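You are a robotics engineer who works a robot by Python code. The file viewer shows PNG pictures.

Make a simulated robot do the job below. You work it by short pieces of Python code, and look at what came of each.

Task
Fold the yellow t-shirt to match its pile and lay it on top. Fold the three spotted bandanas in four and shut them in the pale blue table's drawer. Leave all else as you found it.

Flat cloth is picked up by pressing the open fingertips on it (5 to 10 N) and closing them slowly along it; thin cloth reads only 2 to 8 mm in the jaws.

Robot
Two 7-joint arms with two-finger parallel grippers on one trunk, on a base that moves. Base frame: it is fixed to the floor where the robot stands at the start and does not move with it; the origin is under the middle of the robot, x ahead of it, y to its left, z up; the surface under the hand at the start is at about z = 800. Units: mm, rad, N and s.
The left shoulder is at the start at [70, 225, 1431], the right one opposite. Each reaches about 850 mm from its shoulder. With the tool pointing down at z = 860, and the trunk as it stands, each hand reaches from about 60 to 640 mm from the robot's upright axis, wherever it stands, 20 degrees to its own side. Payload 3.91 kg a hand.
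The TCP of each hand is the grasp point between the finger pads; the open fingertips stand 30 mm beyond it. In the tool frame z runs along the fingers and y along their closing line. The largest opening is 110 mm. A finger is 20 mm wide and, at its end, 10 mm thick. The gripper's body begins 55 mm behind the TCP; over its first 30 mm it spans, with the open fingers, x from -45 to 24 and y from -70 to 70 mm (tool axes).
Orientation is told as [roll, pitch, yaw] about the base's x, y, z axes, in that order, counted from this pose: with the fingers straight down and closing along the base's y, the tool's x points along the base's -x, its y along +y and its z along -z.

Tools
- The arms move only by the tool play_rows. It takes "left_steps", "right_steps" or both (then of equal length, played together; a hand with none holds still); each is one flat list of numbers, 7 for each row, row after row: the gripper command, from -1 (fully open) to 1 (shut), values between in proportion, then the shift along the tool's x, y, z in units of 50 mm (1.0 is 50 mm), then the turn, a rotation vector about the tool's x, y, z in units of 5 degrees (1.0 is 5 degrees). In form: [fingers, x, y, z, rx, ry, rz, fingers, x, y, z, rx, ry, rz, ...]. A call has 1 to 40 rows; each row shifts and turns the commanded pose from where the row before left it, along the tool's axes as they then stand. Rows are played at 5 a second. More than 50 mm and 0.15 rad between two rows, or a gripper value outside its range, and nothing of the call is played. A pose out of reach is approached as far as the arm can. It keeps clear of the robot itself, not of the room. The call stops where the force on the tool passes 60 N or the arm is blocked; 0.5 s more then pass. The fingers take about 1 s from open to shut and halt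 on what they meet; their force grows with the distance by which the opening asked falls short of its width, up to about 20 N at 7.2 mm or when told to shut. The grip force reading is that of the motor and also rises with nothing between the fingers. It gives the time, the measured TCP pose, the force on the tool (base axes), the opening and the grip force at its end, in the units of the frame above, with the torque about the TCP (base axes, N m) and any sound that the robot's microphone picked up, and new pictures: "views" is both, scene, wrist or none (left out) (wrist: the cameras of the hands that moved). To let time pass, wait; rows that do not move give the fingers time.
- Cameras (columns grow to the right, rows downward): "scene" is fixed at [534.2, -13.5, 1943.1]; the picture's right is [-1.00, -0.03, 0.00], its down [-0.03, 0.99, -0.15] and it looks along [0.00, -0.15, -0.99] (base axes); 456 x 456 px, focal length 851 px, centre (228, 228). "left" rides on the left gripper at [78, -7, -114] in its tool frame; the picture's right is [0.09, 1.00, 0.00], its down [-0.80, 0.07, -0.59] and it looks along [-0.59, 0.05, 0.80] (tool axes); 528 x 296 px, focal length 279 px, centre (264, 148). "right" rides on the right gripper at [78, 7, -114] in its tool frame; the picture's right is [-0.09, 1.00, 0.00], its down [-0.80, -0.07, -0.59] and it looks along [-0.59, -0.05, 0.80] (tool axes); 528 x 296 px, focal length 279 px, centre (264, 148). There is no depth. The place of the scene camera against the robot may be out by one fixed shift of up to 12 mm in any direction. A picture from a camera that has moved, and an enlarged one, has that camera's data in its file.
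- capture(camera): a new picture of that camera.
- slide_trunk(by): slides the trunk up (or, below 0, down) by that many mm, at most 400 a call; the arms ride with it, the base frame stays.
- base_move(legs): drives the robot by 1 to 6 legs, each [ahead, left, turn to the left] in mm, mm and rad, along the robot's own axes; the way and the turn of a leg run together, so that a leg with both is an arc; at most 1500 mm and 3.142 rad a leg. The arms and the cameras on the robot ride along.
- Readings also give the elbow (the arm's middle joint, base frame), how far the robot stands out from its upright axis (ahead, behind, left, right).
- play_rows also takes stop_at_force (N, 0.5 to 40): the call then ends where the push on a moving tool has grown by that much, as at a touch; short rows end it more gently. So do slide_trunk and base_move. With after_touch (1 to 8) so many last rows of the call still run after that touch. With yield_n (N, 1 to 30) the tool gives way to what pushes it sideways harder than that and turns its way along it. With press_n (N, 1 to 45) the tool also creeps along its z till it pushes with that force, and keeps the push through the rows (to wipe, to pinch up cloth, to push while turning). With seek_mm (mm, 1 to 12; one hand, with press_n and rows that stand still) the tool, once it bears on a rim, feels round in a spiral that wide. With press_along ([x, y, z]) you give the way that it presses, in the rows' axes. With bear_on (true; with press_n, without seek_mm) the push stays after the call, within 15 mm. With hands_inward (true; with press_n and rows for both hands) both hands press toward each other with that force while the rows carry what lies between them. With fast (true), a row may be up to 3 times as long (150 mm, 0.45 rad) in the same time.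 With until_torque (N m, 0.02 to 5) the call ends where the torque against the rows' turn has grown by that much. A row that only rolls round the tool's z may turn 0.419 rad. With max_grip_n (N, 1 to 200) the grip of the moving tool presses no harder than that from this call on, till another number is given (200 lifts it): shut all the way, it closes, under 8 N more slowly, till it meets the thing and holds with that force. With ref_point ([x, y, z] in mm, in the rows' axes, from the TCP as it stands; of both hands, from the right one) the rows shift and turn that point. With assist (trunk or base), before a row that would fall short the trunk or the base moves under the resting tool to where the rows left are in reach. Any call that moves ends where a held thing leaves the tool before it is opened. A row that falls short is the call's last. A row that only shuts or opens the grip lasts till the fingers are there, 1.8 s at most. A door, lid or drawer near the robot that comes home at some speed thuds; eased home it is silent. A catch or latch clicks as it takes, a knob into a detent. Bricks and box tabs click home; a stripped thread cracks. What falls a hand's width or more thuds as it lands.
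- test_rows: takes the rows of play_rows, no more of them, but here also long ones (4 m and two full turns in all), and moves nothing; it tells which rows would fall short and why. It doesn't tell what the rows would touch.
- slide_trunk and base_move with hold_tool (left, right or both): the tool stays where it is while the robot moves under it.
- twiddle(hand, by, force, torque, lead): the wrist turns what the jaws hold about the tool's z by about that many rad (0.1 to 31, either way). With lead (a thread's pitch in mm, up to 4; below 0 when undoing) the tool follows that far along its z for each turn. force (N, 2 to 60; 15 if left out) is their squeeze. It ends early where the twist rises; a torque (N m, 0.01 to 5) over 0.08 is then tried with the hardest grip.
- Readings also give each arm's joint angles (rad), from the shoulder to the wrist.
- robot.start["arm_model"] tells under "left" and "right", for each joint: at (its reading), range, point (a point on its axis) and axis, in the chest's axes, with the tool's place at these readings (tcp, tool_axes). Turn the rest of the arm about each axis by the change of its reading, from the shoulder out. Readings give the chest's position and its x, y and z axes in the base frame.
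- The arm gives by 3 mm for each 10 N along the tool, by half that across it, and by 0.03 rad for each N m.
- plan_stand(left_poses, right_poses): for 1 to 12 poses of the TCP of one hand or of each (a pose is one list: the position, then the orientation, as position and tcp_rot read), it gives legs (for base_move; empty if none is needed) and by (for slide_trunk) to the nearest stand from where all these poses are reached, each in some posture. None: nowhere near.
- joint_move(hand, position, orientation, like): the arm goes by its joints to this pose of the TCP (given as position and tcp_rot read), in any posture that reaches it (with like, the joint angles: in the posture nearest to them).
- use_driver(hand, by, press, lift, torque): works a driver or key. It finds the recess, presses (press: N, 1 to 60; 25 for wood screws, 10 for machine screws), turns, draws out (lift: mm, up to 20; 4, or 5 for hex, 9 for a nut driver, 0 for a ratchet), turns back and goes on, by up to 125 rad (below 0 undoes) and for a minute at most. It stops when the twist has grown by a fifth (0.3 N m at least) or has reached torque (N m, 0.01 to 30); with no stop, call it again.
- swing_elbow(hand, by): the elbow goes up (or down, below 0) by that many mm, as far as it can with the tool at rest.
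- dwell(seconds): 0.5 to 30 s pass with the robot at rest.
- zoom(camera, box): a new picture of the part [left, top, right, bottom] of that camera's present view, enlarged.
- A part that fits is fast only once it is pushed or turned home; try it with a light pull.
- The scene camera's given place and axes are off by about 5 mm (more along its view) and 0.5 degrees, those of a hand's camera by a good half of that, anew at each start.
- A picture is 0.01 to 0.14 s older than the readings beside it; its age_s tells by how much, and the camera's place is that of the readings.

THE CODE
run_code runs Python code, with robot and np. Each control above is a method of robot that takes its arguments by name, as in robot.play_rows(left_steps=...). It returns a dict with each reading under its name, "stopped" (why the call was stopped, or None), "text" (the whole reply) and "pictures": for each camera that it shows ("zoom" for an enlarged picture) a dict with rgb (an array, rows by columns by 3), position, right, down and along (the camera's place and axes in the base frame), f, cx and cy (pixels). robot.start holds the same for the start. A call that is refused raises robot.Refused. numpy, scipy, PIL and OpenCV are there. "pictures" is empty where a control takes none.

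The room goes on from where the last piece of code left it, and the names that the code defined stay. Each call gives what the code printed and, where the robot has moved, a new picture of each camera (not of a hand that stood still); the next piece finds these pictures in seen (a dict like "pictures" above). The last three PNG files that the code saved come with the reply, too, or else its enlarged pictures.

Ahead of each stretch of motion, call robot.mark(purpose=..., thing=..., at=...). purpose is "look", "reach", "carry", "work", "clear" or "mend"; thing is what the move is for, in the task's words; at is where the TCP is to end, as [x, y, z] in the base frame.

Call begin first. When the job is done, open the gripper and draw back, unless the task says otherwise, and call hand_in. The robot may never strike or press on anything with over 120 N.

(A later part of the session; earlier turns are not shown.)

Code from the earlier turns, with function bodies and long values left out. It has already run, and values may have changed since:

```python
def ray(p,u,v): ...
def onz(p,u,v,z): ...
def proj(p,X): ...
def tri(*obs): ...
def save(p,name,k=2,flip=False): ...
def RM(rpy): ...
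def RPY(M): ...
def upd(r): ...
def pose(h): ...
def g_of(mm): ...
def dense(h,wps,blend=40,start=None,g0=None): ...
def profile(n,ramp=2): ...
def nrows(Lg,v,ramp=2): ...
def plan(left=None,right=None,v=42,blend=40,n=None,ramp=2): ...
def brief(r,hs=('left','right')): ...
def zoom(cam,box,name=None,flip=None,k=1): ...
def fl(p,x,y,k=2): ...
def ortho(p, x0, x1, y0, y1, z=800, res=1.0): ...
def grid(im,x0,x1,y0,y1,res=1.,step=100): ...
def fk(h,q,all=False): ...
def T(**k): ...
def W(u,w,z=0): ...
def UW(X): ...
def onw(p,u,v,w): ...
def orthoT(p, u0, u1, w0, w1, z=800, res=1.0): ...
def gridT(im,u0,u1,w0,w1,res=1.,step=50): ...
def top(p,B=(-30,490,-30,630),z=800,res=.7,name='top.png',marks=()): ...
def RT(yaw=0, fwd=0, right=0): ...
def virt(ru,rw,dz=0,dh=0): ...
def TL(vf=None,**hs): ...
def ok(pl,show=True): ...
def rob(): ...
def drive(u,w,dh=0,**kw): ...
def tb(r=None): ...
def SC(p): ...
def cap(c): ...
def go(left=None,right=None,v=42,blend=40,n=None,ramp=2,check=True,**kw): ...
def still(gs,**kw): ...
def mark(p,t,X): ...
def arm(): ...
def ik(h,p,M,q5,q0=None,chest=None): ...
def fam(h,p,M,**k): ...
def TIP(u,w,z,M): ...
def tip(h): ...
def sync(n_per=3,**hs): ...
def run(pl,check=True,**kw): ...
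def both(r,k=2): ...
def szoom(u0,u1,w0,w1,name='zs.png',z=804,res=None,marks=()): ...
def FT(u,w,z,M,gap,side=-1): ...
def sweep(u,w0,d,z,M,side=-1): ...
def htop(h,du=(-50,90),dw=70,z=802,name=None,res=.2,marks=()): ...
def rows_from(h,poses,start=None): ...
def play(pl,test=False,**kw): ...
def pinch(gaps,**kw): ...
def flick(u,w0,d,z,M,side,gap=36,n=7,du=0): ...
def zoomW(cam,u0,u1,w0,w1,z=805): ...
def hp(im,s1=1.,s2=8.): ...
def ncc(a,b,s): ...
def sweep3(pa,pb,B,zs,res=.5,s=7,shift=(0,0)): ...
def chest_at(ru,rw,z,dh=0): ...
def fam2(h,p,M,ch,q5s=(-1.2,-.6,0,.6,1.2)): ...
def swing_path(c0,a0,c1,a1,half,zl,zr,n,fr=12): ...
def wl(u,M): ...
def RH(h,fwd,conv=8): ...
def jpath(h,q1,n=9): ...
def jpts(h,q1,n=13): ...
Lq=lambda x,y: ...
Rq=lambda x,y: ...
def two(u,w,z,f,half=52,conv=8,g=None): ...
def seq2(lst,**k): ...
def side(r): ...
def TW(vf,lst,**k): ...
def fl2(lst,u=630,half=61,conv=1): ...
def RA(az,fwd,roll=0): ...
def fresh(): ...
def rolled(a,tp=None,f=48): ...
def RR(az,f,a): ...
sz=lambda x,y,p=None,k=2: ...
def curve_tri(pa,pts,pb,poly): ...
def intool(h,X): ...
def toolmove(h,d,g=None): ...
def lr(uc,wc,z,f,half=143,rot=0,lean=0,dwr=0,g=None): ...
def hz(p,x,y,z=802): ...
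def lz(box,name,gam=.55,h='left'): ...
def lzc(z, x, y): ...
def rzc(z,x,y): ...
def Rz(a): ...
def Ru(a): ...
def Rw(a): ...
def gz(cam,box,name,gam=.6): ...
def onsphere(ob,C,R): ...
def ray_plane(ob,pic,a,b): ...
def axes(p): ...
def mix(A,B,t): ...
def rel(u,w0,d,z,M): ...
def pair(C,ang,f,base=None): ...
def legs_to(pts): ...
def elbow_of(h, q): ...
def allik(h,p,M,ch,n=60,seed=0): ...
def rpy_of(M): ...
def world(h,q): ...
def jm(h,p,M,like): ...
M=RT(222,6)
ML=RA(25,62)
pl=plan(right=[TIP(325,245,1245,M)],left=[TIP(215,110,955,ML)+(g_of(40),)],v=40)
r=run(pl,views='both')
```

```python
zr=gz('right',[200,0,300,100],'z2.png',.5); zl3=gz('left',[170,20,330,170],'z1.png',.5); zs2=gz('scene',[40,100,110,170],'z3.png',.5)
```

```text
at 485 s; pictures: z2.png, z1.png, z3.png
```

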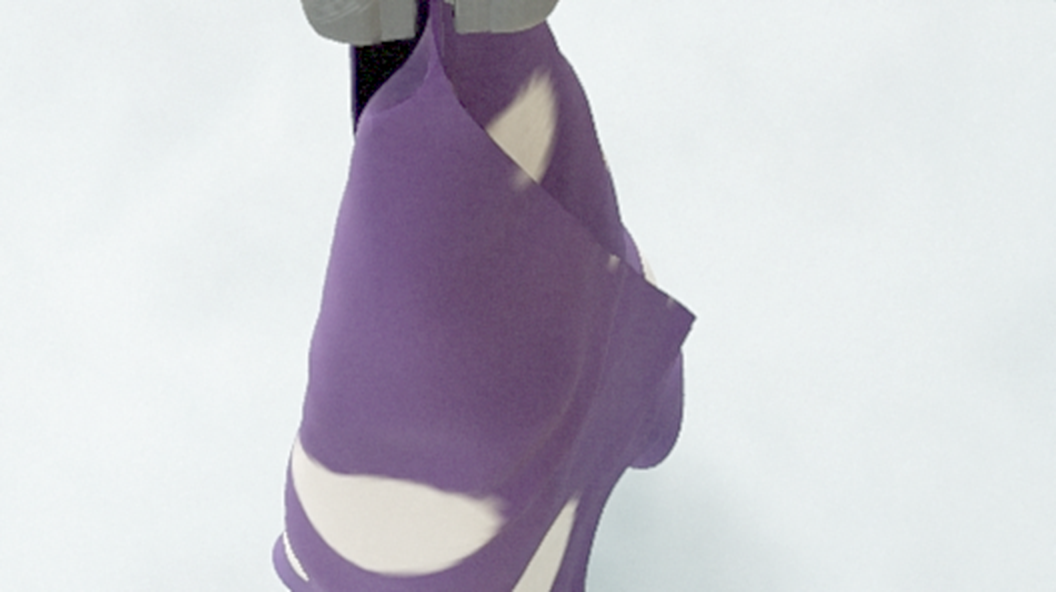

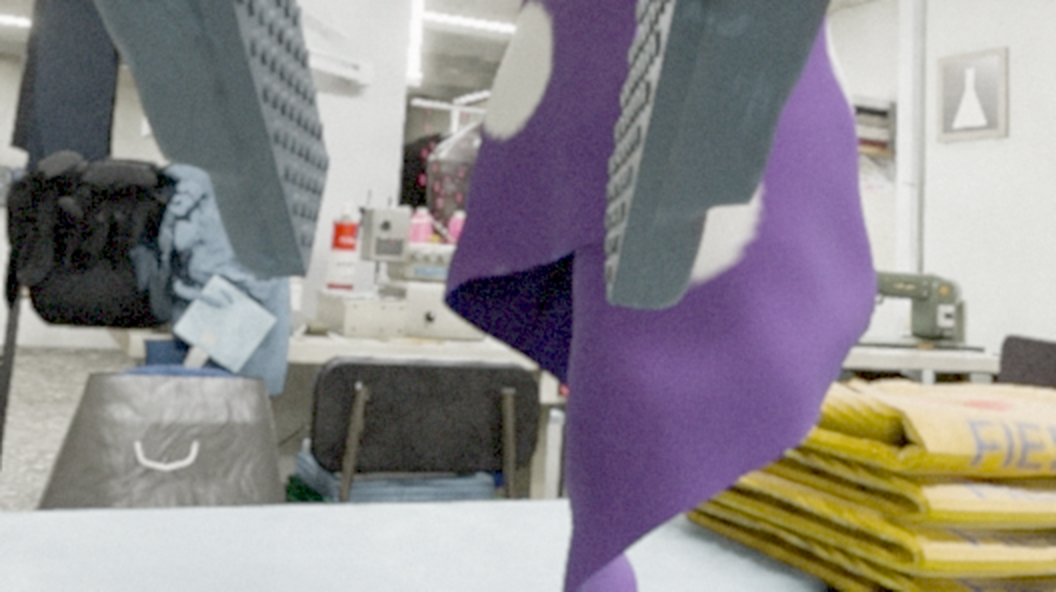

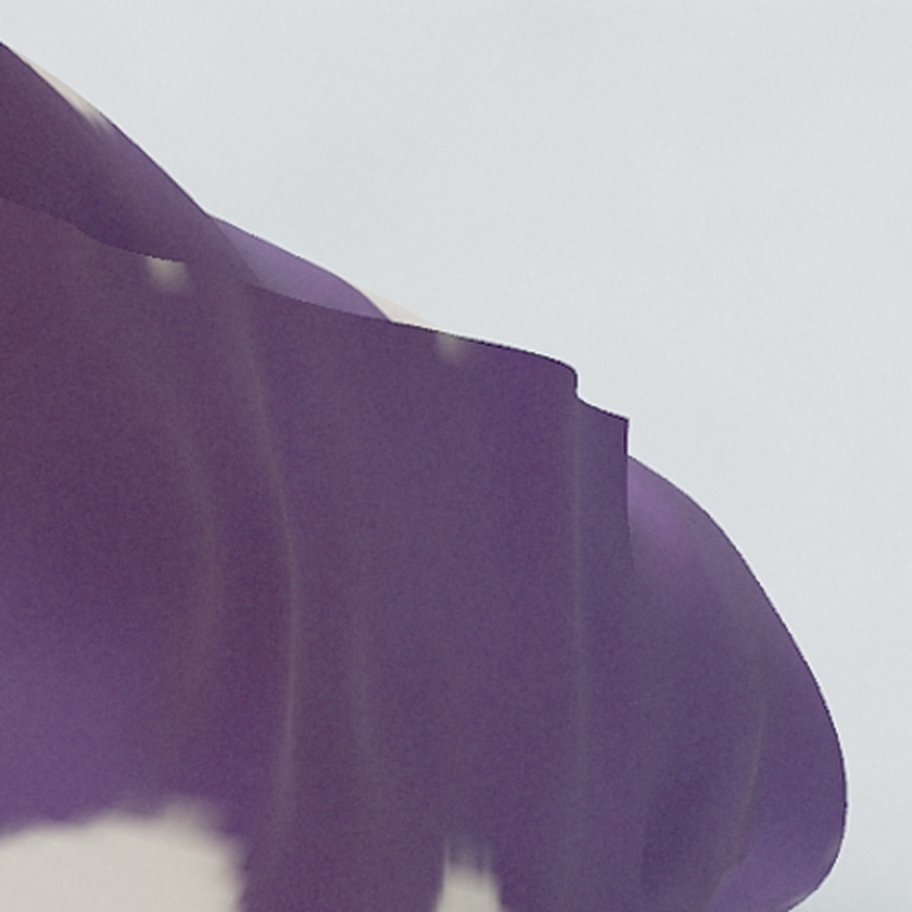

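```python
p,M=pose('right'); apex=p+18*M[:,2]
S2=lambda x,y:(zs2,x/2,y/2)
for nm,a,b in (('mark3',(450,342),(672,300)),('mark2',(168,265),(614,258)),('kink',(577,375),(696,317)),('corner',(629,419),(696,317))):
    X,e=tri(S2(*a),fl(zr,*b)); print(nm,UW(X),np.round(e,1),round(np.linalg.norm(X-apex)))
print('corner by length',onsphere(S2(629,419),apex,1) if 0 else '')
o,d=ray(*S2(629,419)); ts=np.arange(800,1100); P=o+ts[:,None]*d; i=np.argmin(abs(np.linalg.norm(P-apex,axis=1)-300)+1e3*(P[:,2]>1100)); print(UW(P[i]), 'in left zoom',1056-2*proj(zl3,P[i])[0],592-2*proj(zl3,P[i])[1])
for xy in ((450,292),(575,252),(605,245)):
    print(xy,onsphere(fl(zl3,*xy),apex,305))
for y in (480,560): 
    o,d=ray(*S2(629,y)); i=np.argmin(abs((o+ts[:,None]*d)[:,2]-955)); print(UW((o+ts[:,None]*d)[i]))
o,d=ray(*S2(846,800)); print('lobe',[UW(onz(zs2,423,400,z)) for z in (880,920)])
```

```text
mark3 [ 306.5  209.8 1008.6] [0.6 0.6] 250
mark2 [ 312.7  227.  1090.3] [1. 1.] 167
kink [302.4 201.9 971.4] [0.3 0.3] 289
corner [305.1 193.9 929.4] [0.7 0.7] 331
corner by length 
[299.3 202.5 960.5] in left zoom 641.1445724895543 234.01054591043032
(450, 292) [269.1 254.2 941.1]
(575, 252) [287.6 215.3 954.8]
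(605, 245) [286.9 198.7 956.9]
[299.7 206.9 955.2]
[298.9 214.4 955.3]
lobe [array([289.3, 218.6, 880. ]), array([282.6, 227.4, 920. ])]
at 485 s; pictures: none, as the robot has not moved
```

```python
M=RT(196,6); ML=RA(16,68)
mark('reach','purple spotted bandana',TIP(287,235,966,ML)[0])
pl=plan(right=[TIP(325,245,1245,M)],left=[TIP(266,165,980,ML)+(g_of(34),)],v=26); r=run(pl,views='both')
robot.dwell(seconds=1.)
zr=gz('right',[200,0,300,100],'z2.png',.5); zl3=gz('left',[190,0,340,150],'z1.png',.5); zs2=gz('scene',[40,70,160,190],'z3.png',.5)
```

```text
t 487.5 stopped None robot u,w,dh [ 228.9 -297.5    0.2] chest z 1440.1
  left uwz [259.5 138.  990.8] lean fwd/right 67.2 34.1 yaw -15.9 F [0.4, -1.9, -0.7] gap 34.3 gf 0.1
  right uwz [ 325.7  242.1 1275.8] lean fwd/right 6.1 0.3 yaw -163.9 F [-0.5, 1.9, -0.6] gap 2.2 gf 2.7
left q [0.52, 0.36, -1.83, 1.57, 1.1, -0.67, 0.66] elbow(chest) [ 205.6  314.2 -250.4]
right q [2.22, 0.32, -2.17, 1.6, -1.15, 0.49, -0.62] elbow(chest) [ 302.6 -304.9  166.1]
at 490 s; pictures: scene, right, left, z2.png, z1.png, z3.png
```

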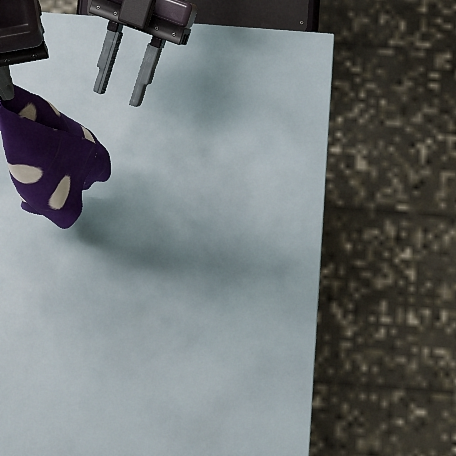

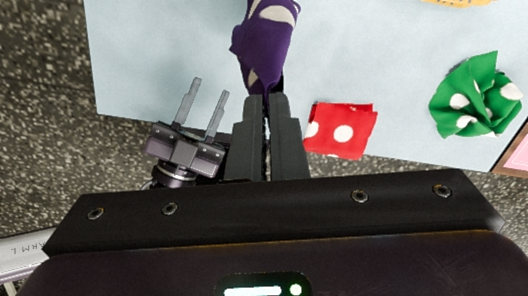

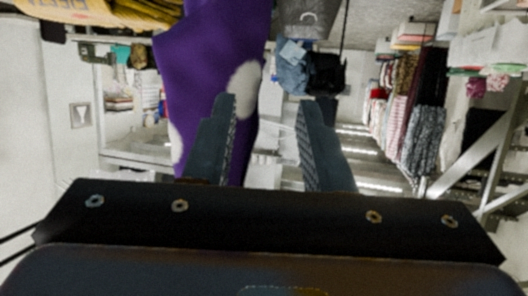

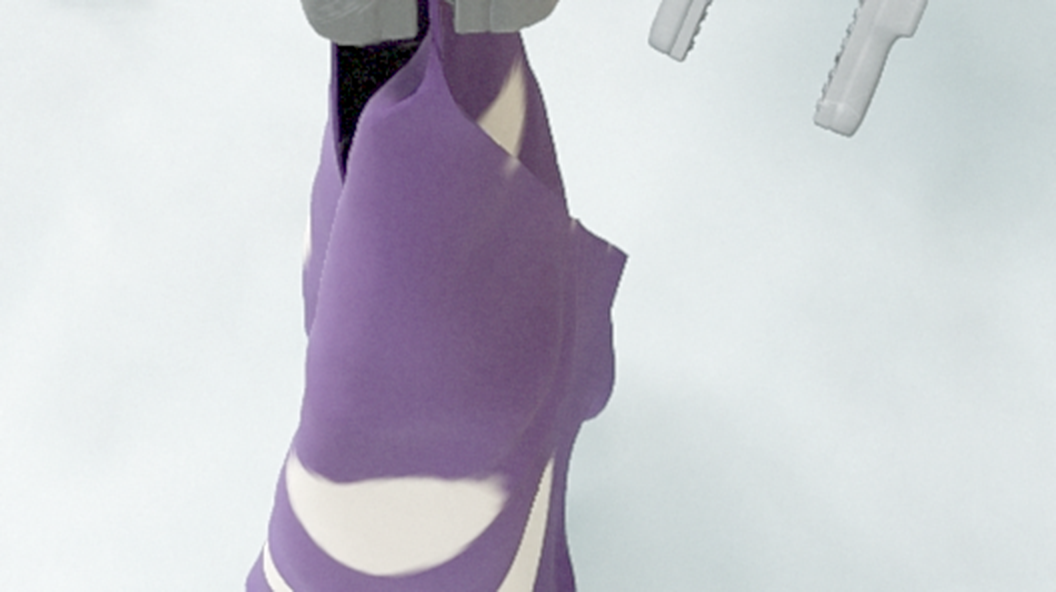

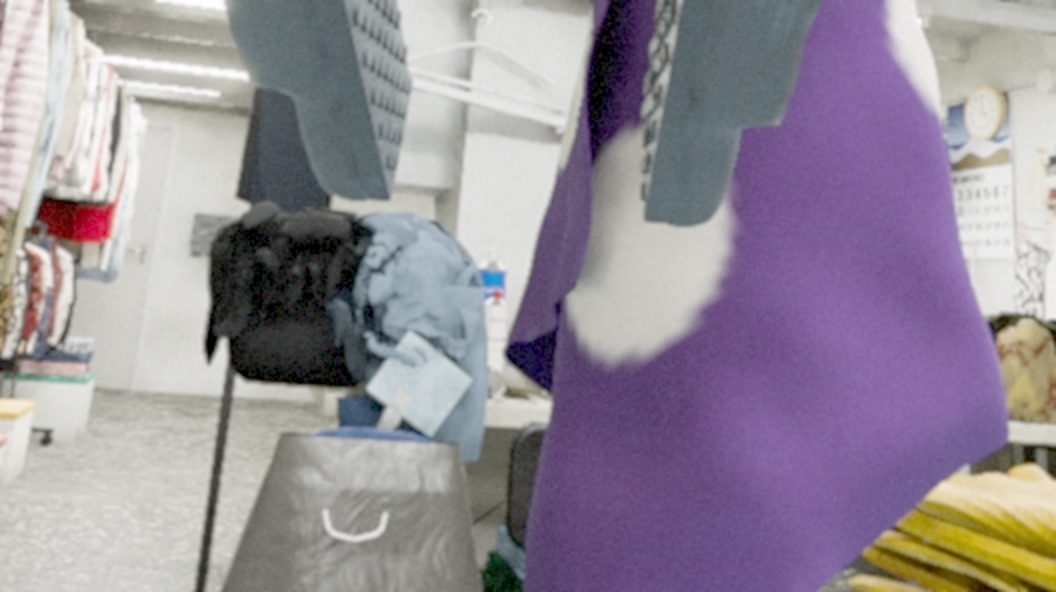

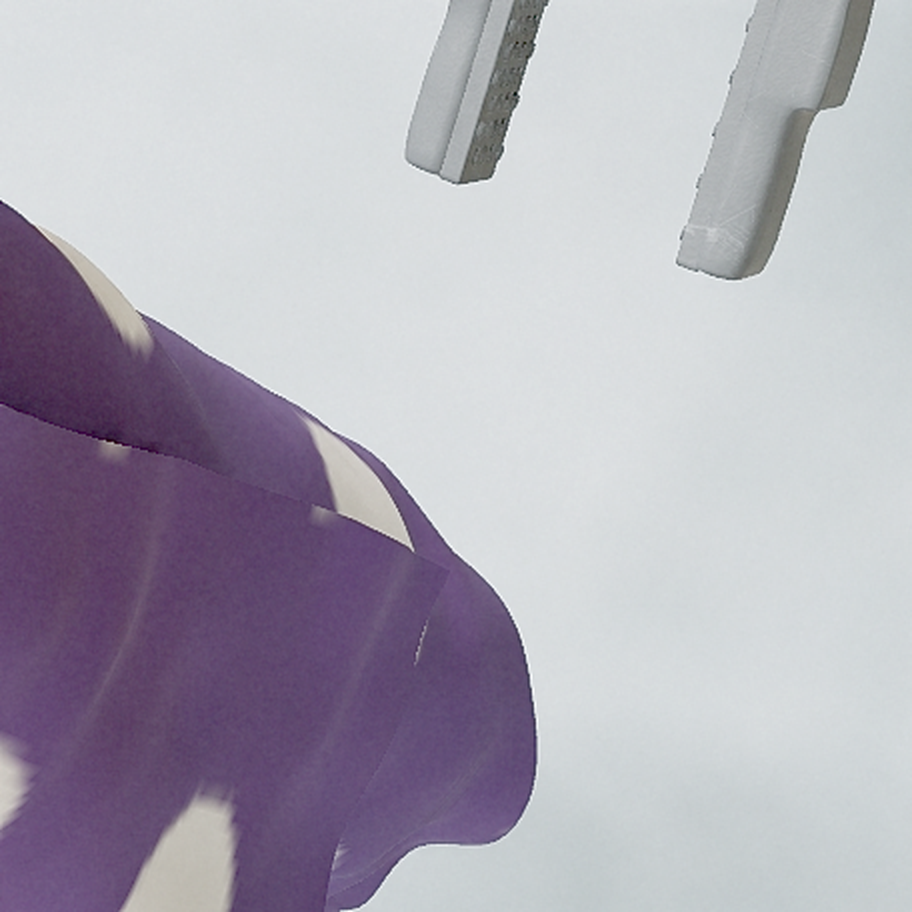

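```python
p,M=pose('right'); apex=p+18*M[:,2]
for nm,obs in (('corner',[fl(zl3,567,297),S2(448,569),fl(zr,627,256)]),('corner2',[fl(zl3,567,297),S2(448,569)]),('mark3',[S2(320,510),fl(zr,610,246)]),('mark2',[S2(113,445),fl(zr,573,222)]),('spot top',[fl(zl3,630,127),S2(303,416)]),('bend',[fl(zl3,507,350),S2(330,910)])):
    X,e=tri(*obs); print(nm,UW(X),np.round(e,1),round(np.linalg.norm(X-apex)),intool('left',X), 'zl',np.round([1056,592]-2*proj(zl3,X)))
zl4=gz('left',[220,30,300,190],'z1.png',.45)
```

```text
corner [288.8 211.4 959.4] [1.9 6.  7.3] 303 [-0.3 -8.1 54.7] zl [576. 302.]
corner2 [286.7 216.2 959.7] [1.5 1.5] 302 [-2.1 -4.8 58.3] zl [559. 298.]
mark3 [299.4 214.7 993.4] [2.5 2.5] 267 [-34.1 -17.5  47.6] zl [635. 130.]
mark2 [ 309.1  233.4 1091.2] [1.3 1.3] 168 [-132.5  -21.7   30.1] zl [ 672. -260.]
spot top [299.4 204.8 993.8] [4.3 4.3] 268 [-30.9 -20.1  38.6] zl [652. 122.]
bend [295.1 271.2 947.7] [4.9 4.9] 313 [-11.6   2.2 114. ] zl [528. 347.]
at 490 s; pictures: z1.png
```

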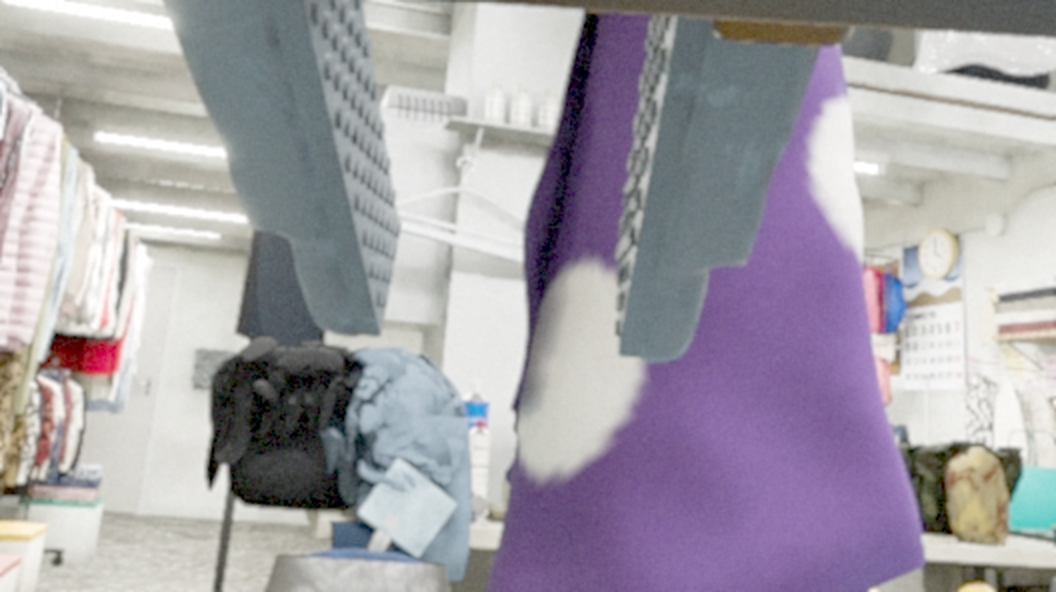

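```python
import inspect
print(tip('left'),tip('right'))
pL=gz('left',[0,0,528,296],'L.png',0.8)
pR=gz('right',[0,0,528,296],'R.png',0.8)
```

```text
[267.1 164.8 979.6] [ 325.8  245.3 1246. ]
at 490 s; pictures: L.png, R.png
```

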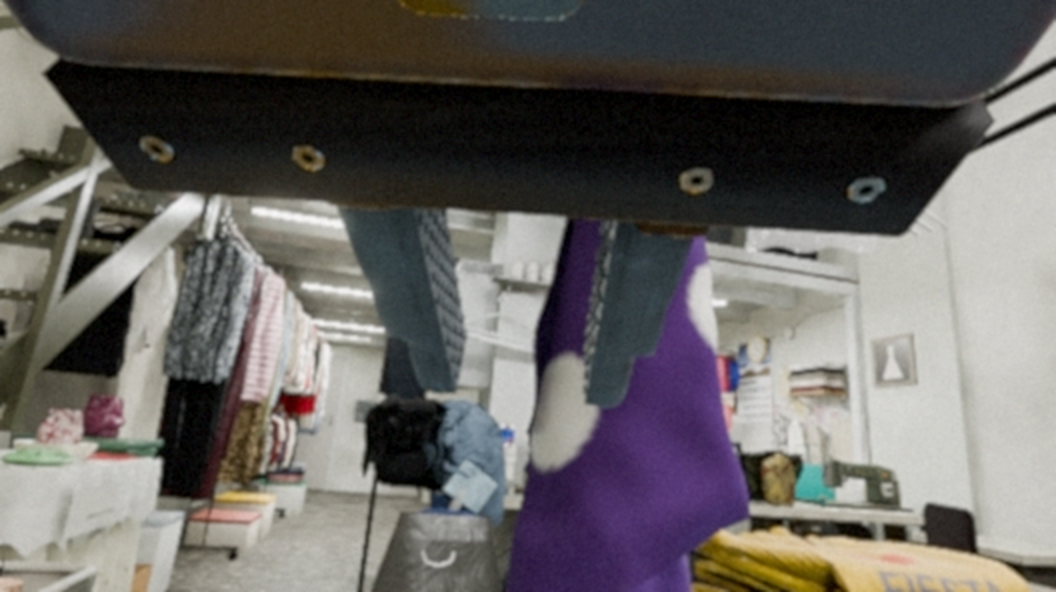

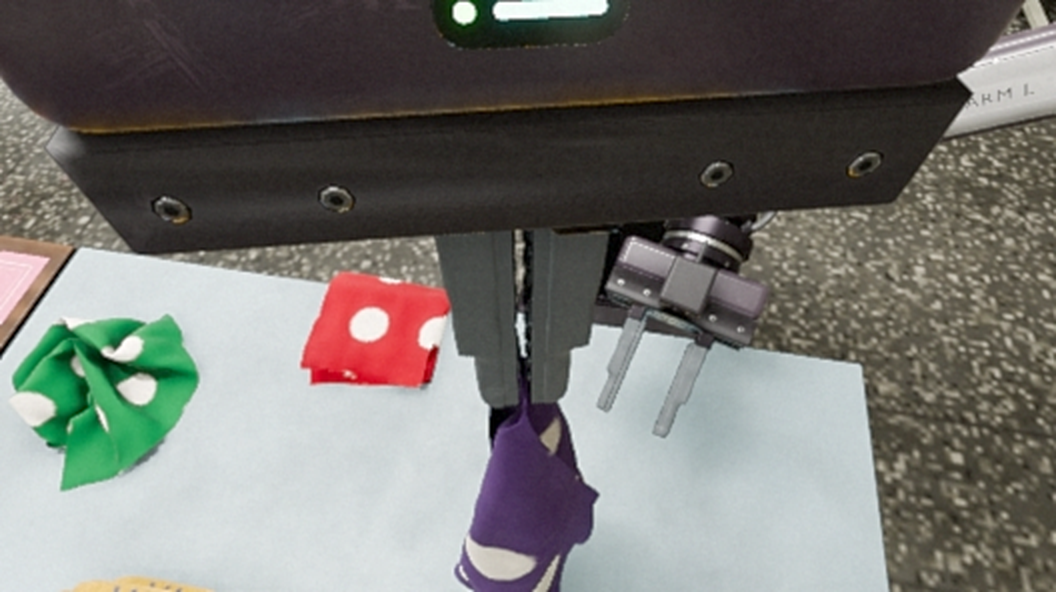

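```python
pL=gz('left',[160,0,330,170],'L.png',0.55)
pR=gz('right',[200,0,320,110],'R.png',0.55)
pS=gz('scene',[0,0,456,456],'S.png',0.8)
print(pL['rgb'].shape,pR['rgb'].shape)
```

```text
(296, 528, 3) (296, 528, 3)
at 490 s; pictures: L.png, R.png, S.png
```

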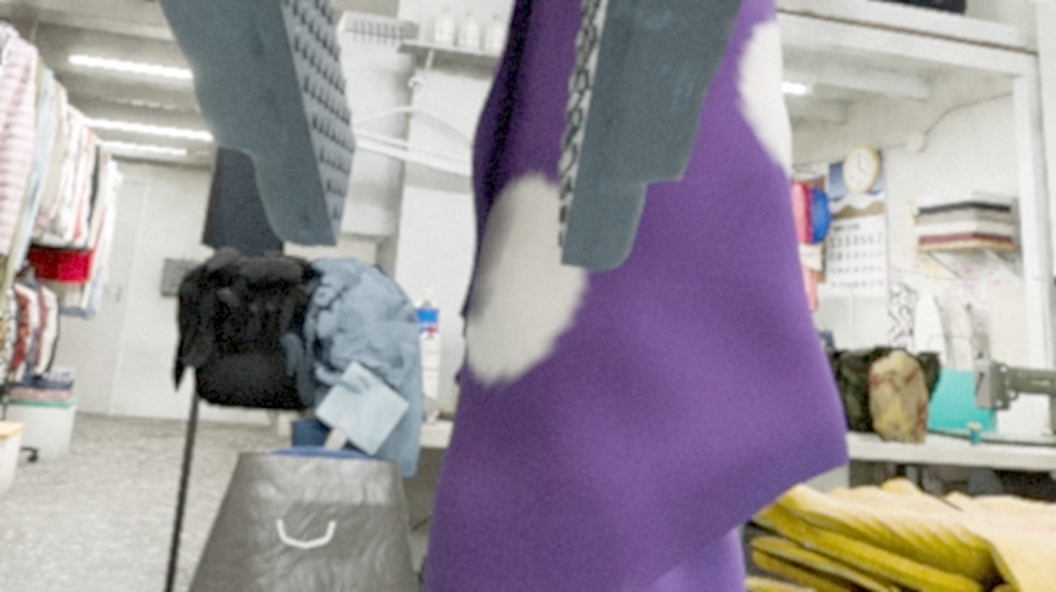

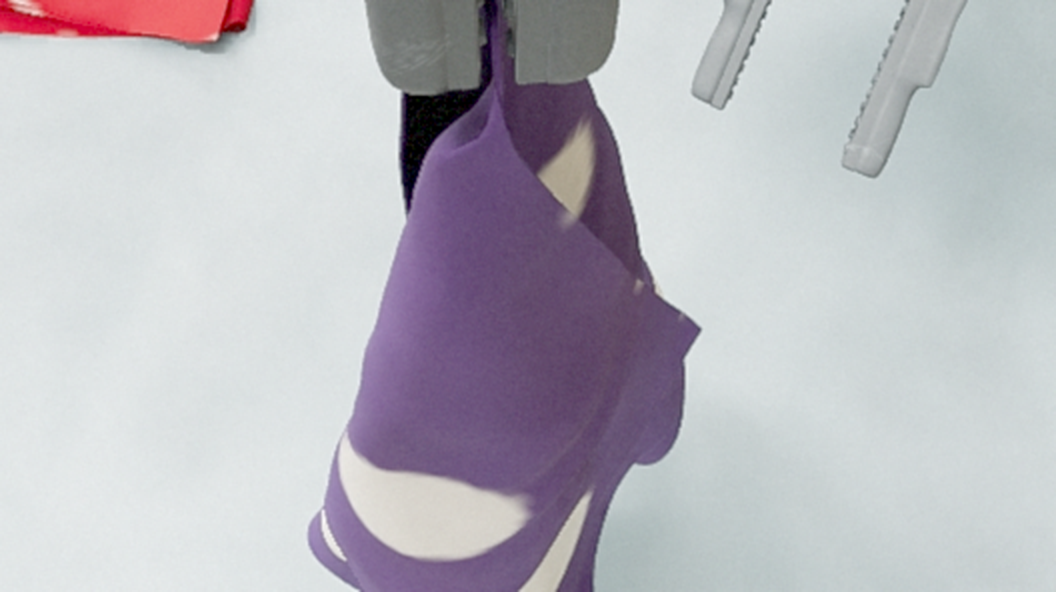

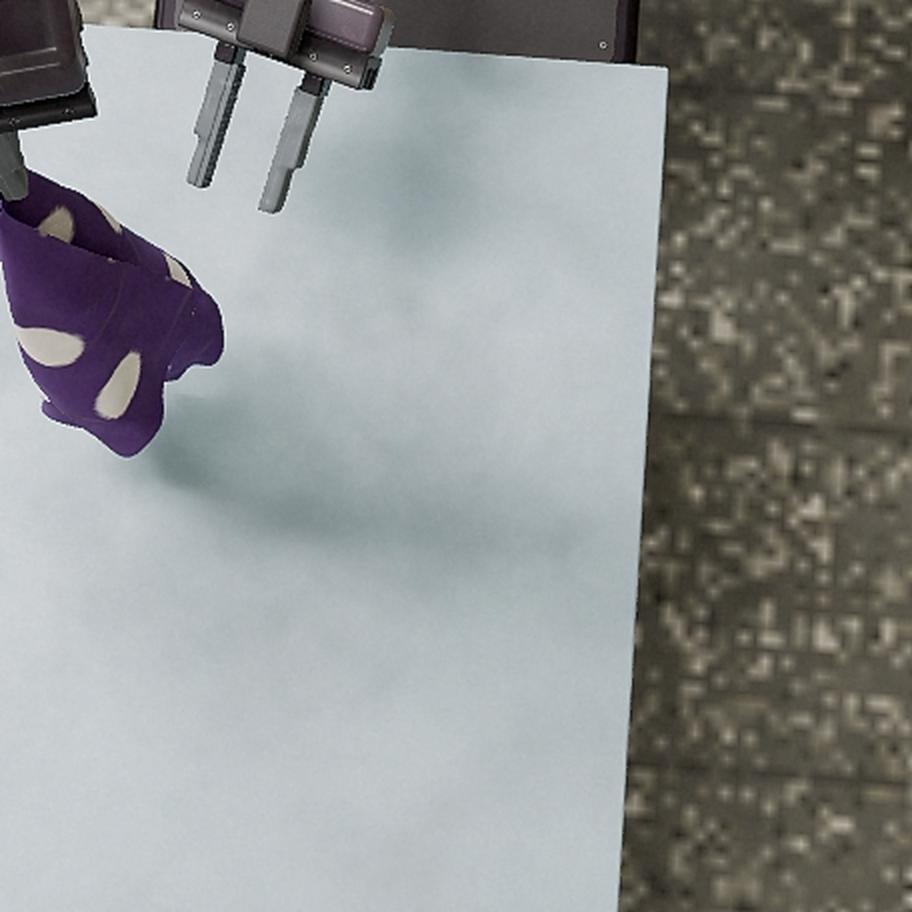

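```python
pS=gz('scene',[20,85,130,195],'S.png',0.55)
for pt in [(462,317),(455,378),(468,290)]:
    X,e=tri(fl(pL,*pt),fl(pR,700,328)); print(pt,UW(X).round(1),np.round(e,1),intool('left',X).round(1))
```

```text
(462, 317) [283.  216.7 962.6] [1.7 1.7] [-4.6 -1.1 56.7]
(455, 378) [282.1 214.1 949.9] [1.8 1.8] [ 8.2 -0.9 58.9]
(468, 290) [283.7 217.9 968.5] [1.3 1.3] [-10.5  -1.5  55.7]
at 490 s; pictures: S.png
```

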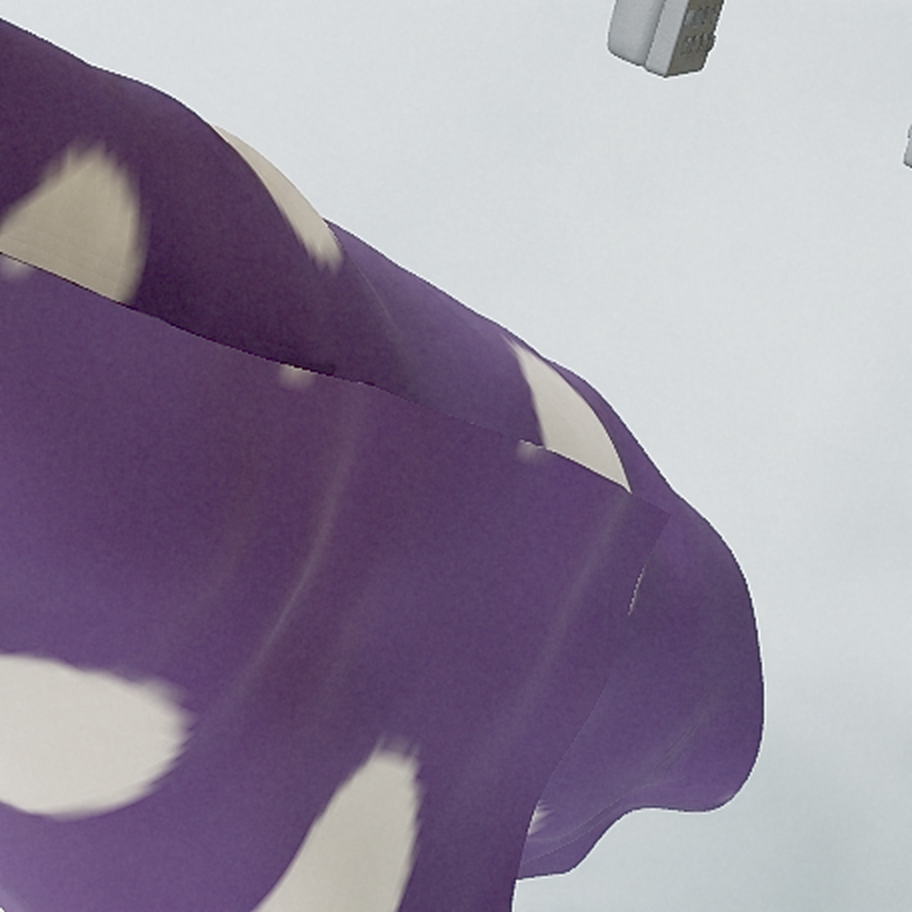

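```python
S=lambda x,y:(pS,x/2,y/2)
X,e=tri(S(668,513),fl(pR,700,328)); print(UW(X).round(1),np.round(e,1),intool('left',X).round(1))
for pt in [(462,317),(455,378)]:
    X,e=tri(S(668,513),fl(pL,*pt),fl(pR,700,328)); print(pt,UW(X).round(1),np.round(e,1),intool('left',X).round(1))
X,e=tri(S(527,440),fl(pR,684,315)); print('mark1',UW(X).round(1),np.round(e,1),intool('left',X).round(1))
X,e=tri(S(296,366),fl(pR,640,280)); print('mark2',UW(X).round(1),np.round(e,1),intool('left',X).round(1))
X,e=tri(S(15,258),fl(pR,568,214)); print('mark3',UW(X).round(1),np.round(e,1),intool('left',X).round(1))
pL2=gz('left',[245,45,305,125],'L2.png',0.45)
```

```text
[284.2 215.7 952.2] [1.5 1.5] [ 5.3 -2.5 60. ]
(462, 317) [283.  218.1 962.5] [1.5 1.3 2.4] [-5.  -0.7 58. ]
(455, 378) [283.1 215.6 950.2] [2.  2.5 2. ] [ 7.3 -1.5 60.4]
mark1 [ 292.1  225.9 1022. ] [0.5 0.5] [-64.   -7.4  45. ]
mark2 [ 305.1  239.  1104.6] [0.3 0.3] [-146.6  -16.3   29. ]
mark3 [ 317.6  251.5 1190.3] [0.5 0.5] [-231.8  -24.9   11.2]
at 490 s; pictures: L2.png
```

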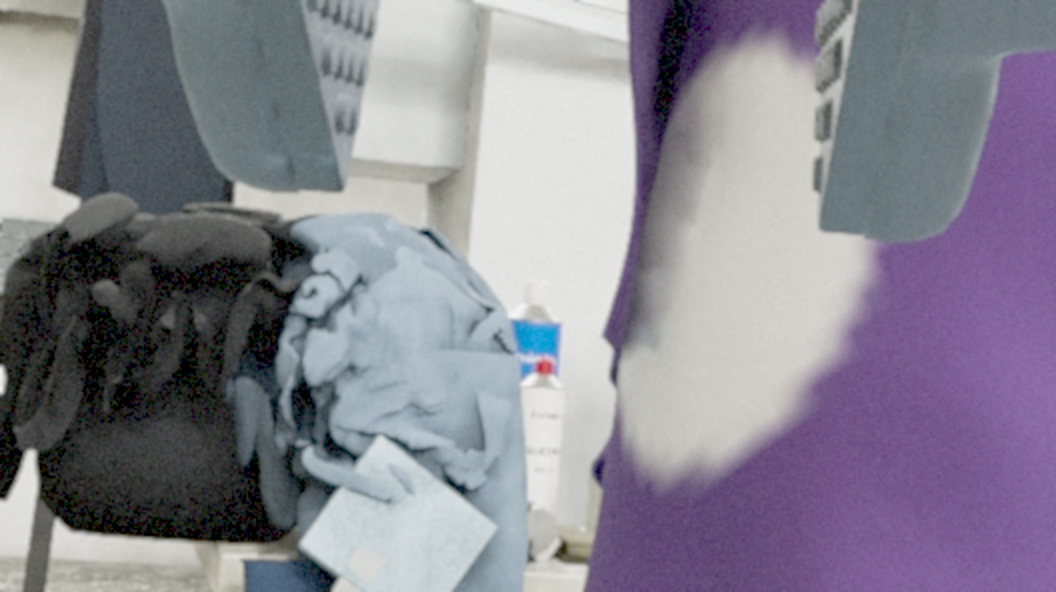

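```python
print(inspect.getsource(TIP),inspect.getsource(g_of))
pr,Mr=pose('right')
Ml=RA(14,72)
wl=TIP(274,180,1058,Ml) if False else None
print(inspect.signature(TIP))
```

```text
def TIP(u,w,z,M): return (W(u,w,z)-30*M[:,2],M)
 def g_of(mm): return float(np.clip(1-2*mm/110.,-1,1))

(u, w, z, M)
at 490 s; pictures: none, as the robot has not moved
```

```python
Ml=RA(14,72); Mr=RT(176,6)
pl=plan(left=[(*TIP(274,180,1058,Ml),g_of(26))],right=[(*TIP(325,245,1246,Mr),1.0)],n=9)
for h in pl: pl[h]+= [pl[h][-1]]*3
mark('reach','purple bandana: second corner',TIP(274,180,1058,Ml)[0])
r=run(pl)
pL=gz('left',[160,0,330,170],'L.png',0.5)
pR=gz('right',[200,0,320,110],'R.png',0.55)
pS=gz('scene',[0,85,130,215],'S.png',0.55)
```

```text
t 492.3 stopped None robot u,w,dh [ 228.9 -297.5    0.2] chest z 1439.8
  left uwz [ 266.2  152.9 1067.5] lean fwd/right 71.3 36.8 yaw -14.1 F [0.5, -1.9, -1.6] gap 25.2 gf 0.0
  right uwz [ 325.3  242.4 1275.2] lean fwd/right 5.8 -0.0 yaw 176.3 F [-0.9, 1.1, -1.4] gap 2.2 gf 3.2
left q [0.6, 0.36, -1.81, 1.73, 1.24, -0.76, 0.47] elbow(chest) [ 223.4  313.3 -239. ]
right q [2.18, 0.34, -2.13, 1.58, -1.19, 0.47, -0.3] elbow(chest) [ 305.4 -308.5  159.5]
at 493 s; pictures: scene, right, left, L.png, R.png, S.png
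```

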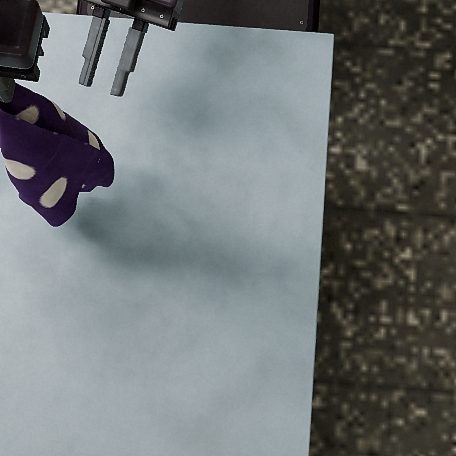

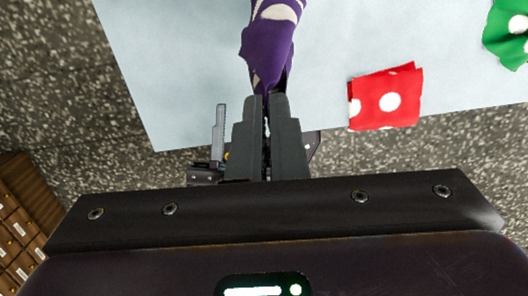

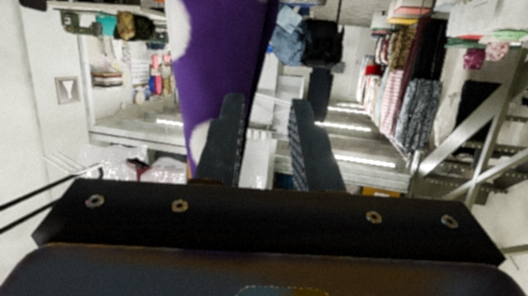

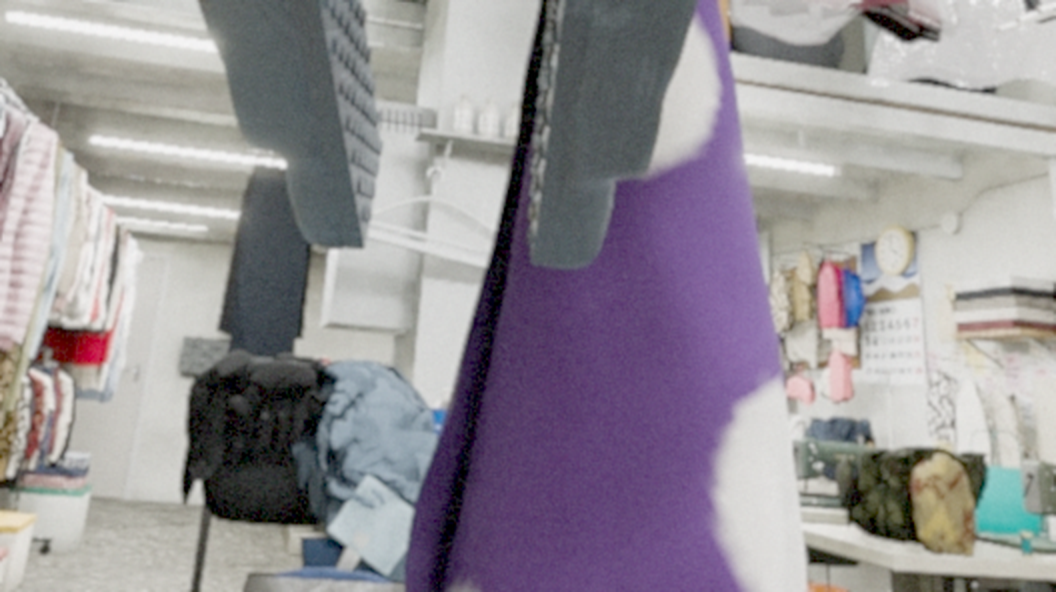

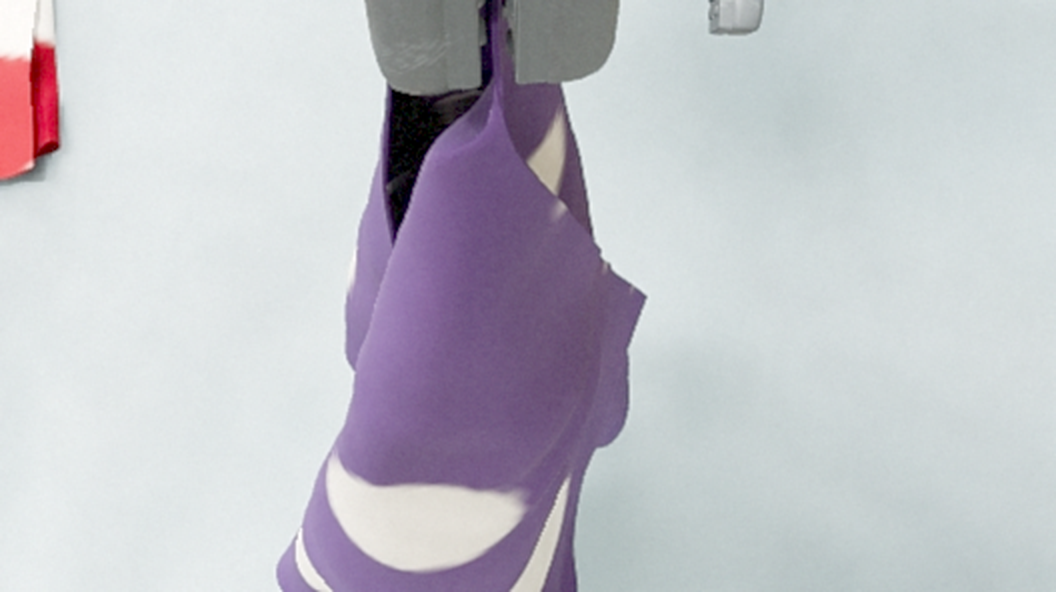

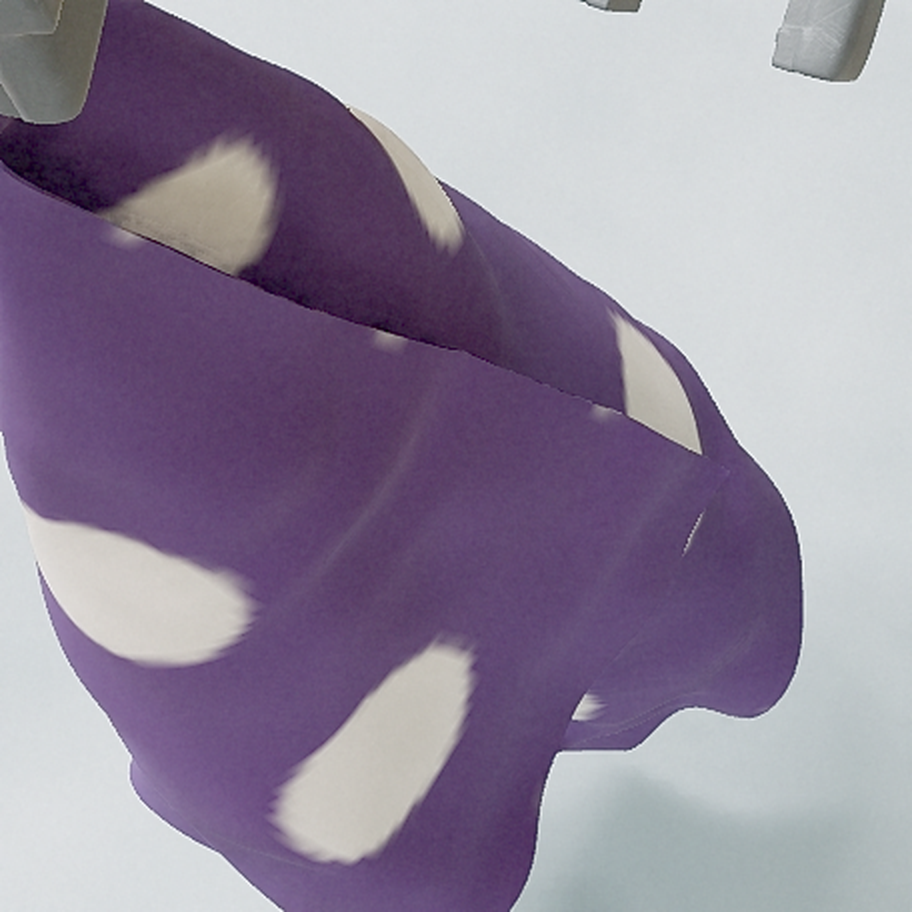

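```python
def edge3d(pa,pt,pb,curve,n=60):
    c=np.array(curve,float); best=None
    for i in range(len(c)-1):
        for t in np.linspace(0,1,n):
            q=c[i]*(1-t)+c[i+1]*t
            X,e=tri(pa(*pt),pb(*q))
            if best is None or e[0]<best[1]: best=(X,e[0],q)
    return best
S=lambda x,y:(pS,x/2,y/2)
Lf=lambda x,y:fl(pL,x,y)
curve=[(540,0),(515,150),(490,265),(455,390),(425,480),(410,540),(406,590)]
for pt in [(601,406),(465,352),(388,330),(700,455)]:
    X,e,q=edge3d(S,pt,Lf,curve); print(pt,UW(X).round(1),round(e,1),q.round(),intool('left',X).round(1))
for a,b in [((727,468),(647,296)),((601,406),(634,289)),((388,330),(607,263)),((122,225),(563,202))]:
    X,e=tri(S(*a),fl(pR,*b)); print(UW(X).round(1),np.round(e,1),intool('left',X).round(1))
```

```text
(601, 406) [ 286.8  233.5 1034.3] 0.0 [461. 369.] [ 5.5 -0.1 59.5]
(465, 352) [ 297.3  240.  1088. ] 0.0 [517. 140.] [-48.3  -8.7  51.1]
(388, 330) [ 301.6  245.7 1120.2] 0.0 [536.  25.] [-80.9 -11.6  47.2]
(700, 455) [278.3 230.1 992. ] 0.4 [406. 590.] [47.4  7.3 67.6]
[277.9 223.8 964.3] [1.8 1.8] [75.6  6.2 70.3]
[ 288.7  231.6 1024.8] [0.3 0.3] [15.  -2.4 61.1]
[ 303.9  243.6 1110.4] [0.4 0.4] [-71.1 -14.2  49. ]
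[ 318.6  255.3 1200.8] [0.3 0.3] [-161.7  -25.7   34.9]
at 493 s; pictures: none, as the robot has not moved
```

```python
Ml=RA(14,72); E=W(282,230,1005)
T=E-25*Ml[:,2]+5*Ml[:,1]; print(UW(T))
mark('reach','purple bandana: second corner',T-30*Ml[:,2])
r=go(left=[(T-30*Ml[:,2],Ml,g_of(20))],n=5)
pL=gz('left',[200,20,330,150],'L.png',0.5)
pR=gz('right',[200,0,320,110],'R.png',0.55)
pS=gz('scene',[40,85,130,175],'S.png',0.55)
```

```text
[ 271.4  208.1 1012.7]
t 494.7 stopped None robot u,w,dh [ 228.9 -297.5    0.2] chest z 1440.3
  left uwz [ 264.4  180.1 1022.1] lean fwd/right 71.7 36.3 yaw -13.9 F [0.7, -1.9, 0.7] gap 19.2 gf 0.1
  right uwz [ 325.3  242.5 1275.4] lean fwd/right 5.8 -0.0 yaw 176.3 F [-0.8, 0.3, -1.2] gap 2.2 gf 3.4
at 495 s; pictures: scene, left, L.png, R.png, S.png
```

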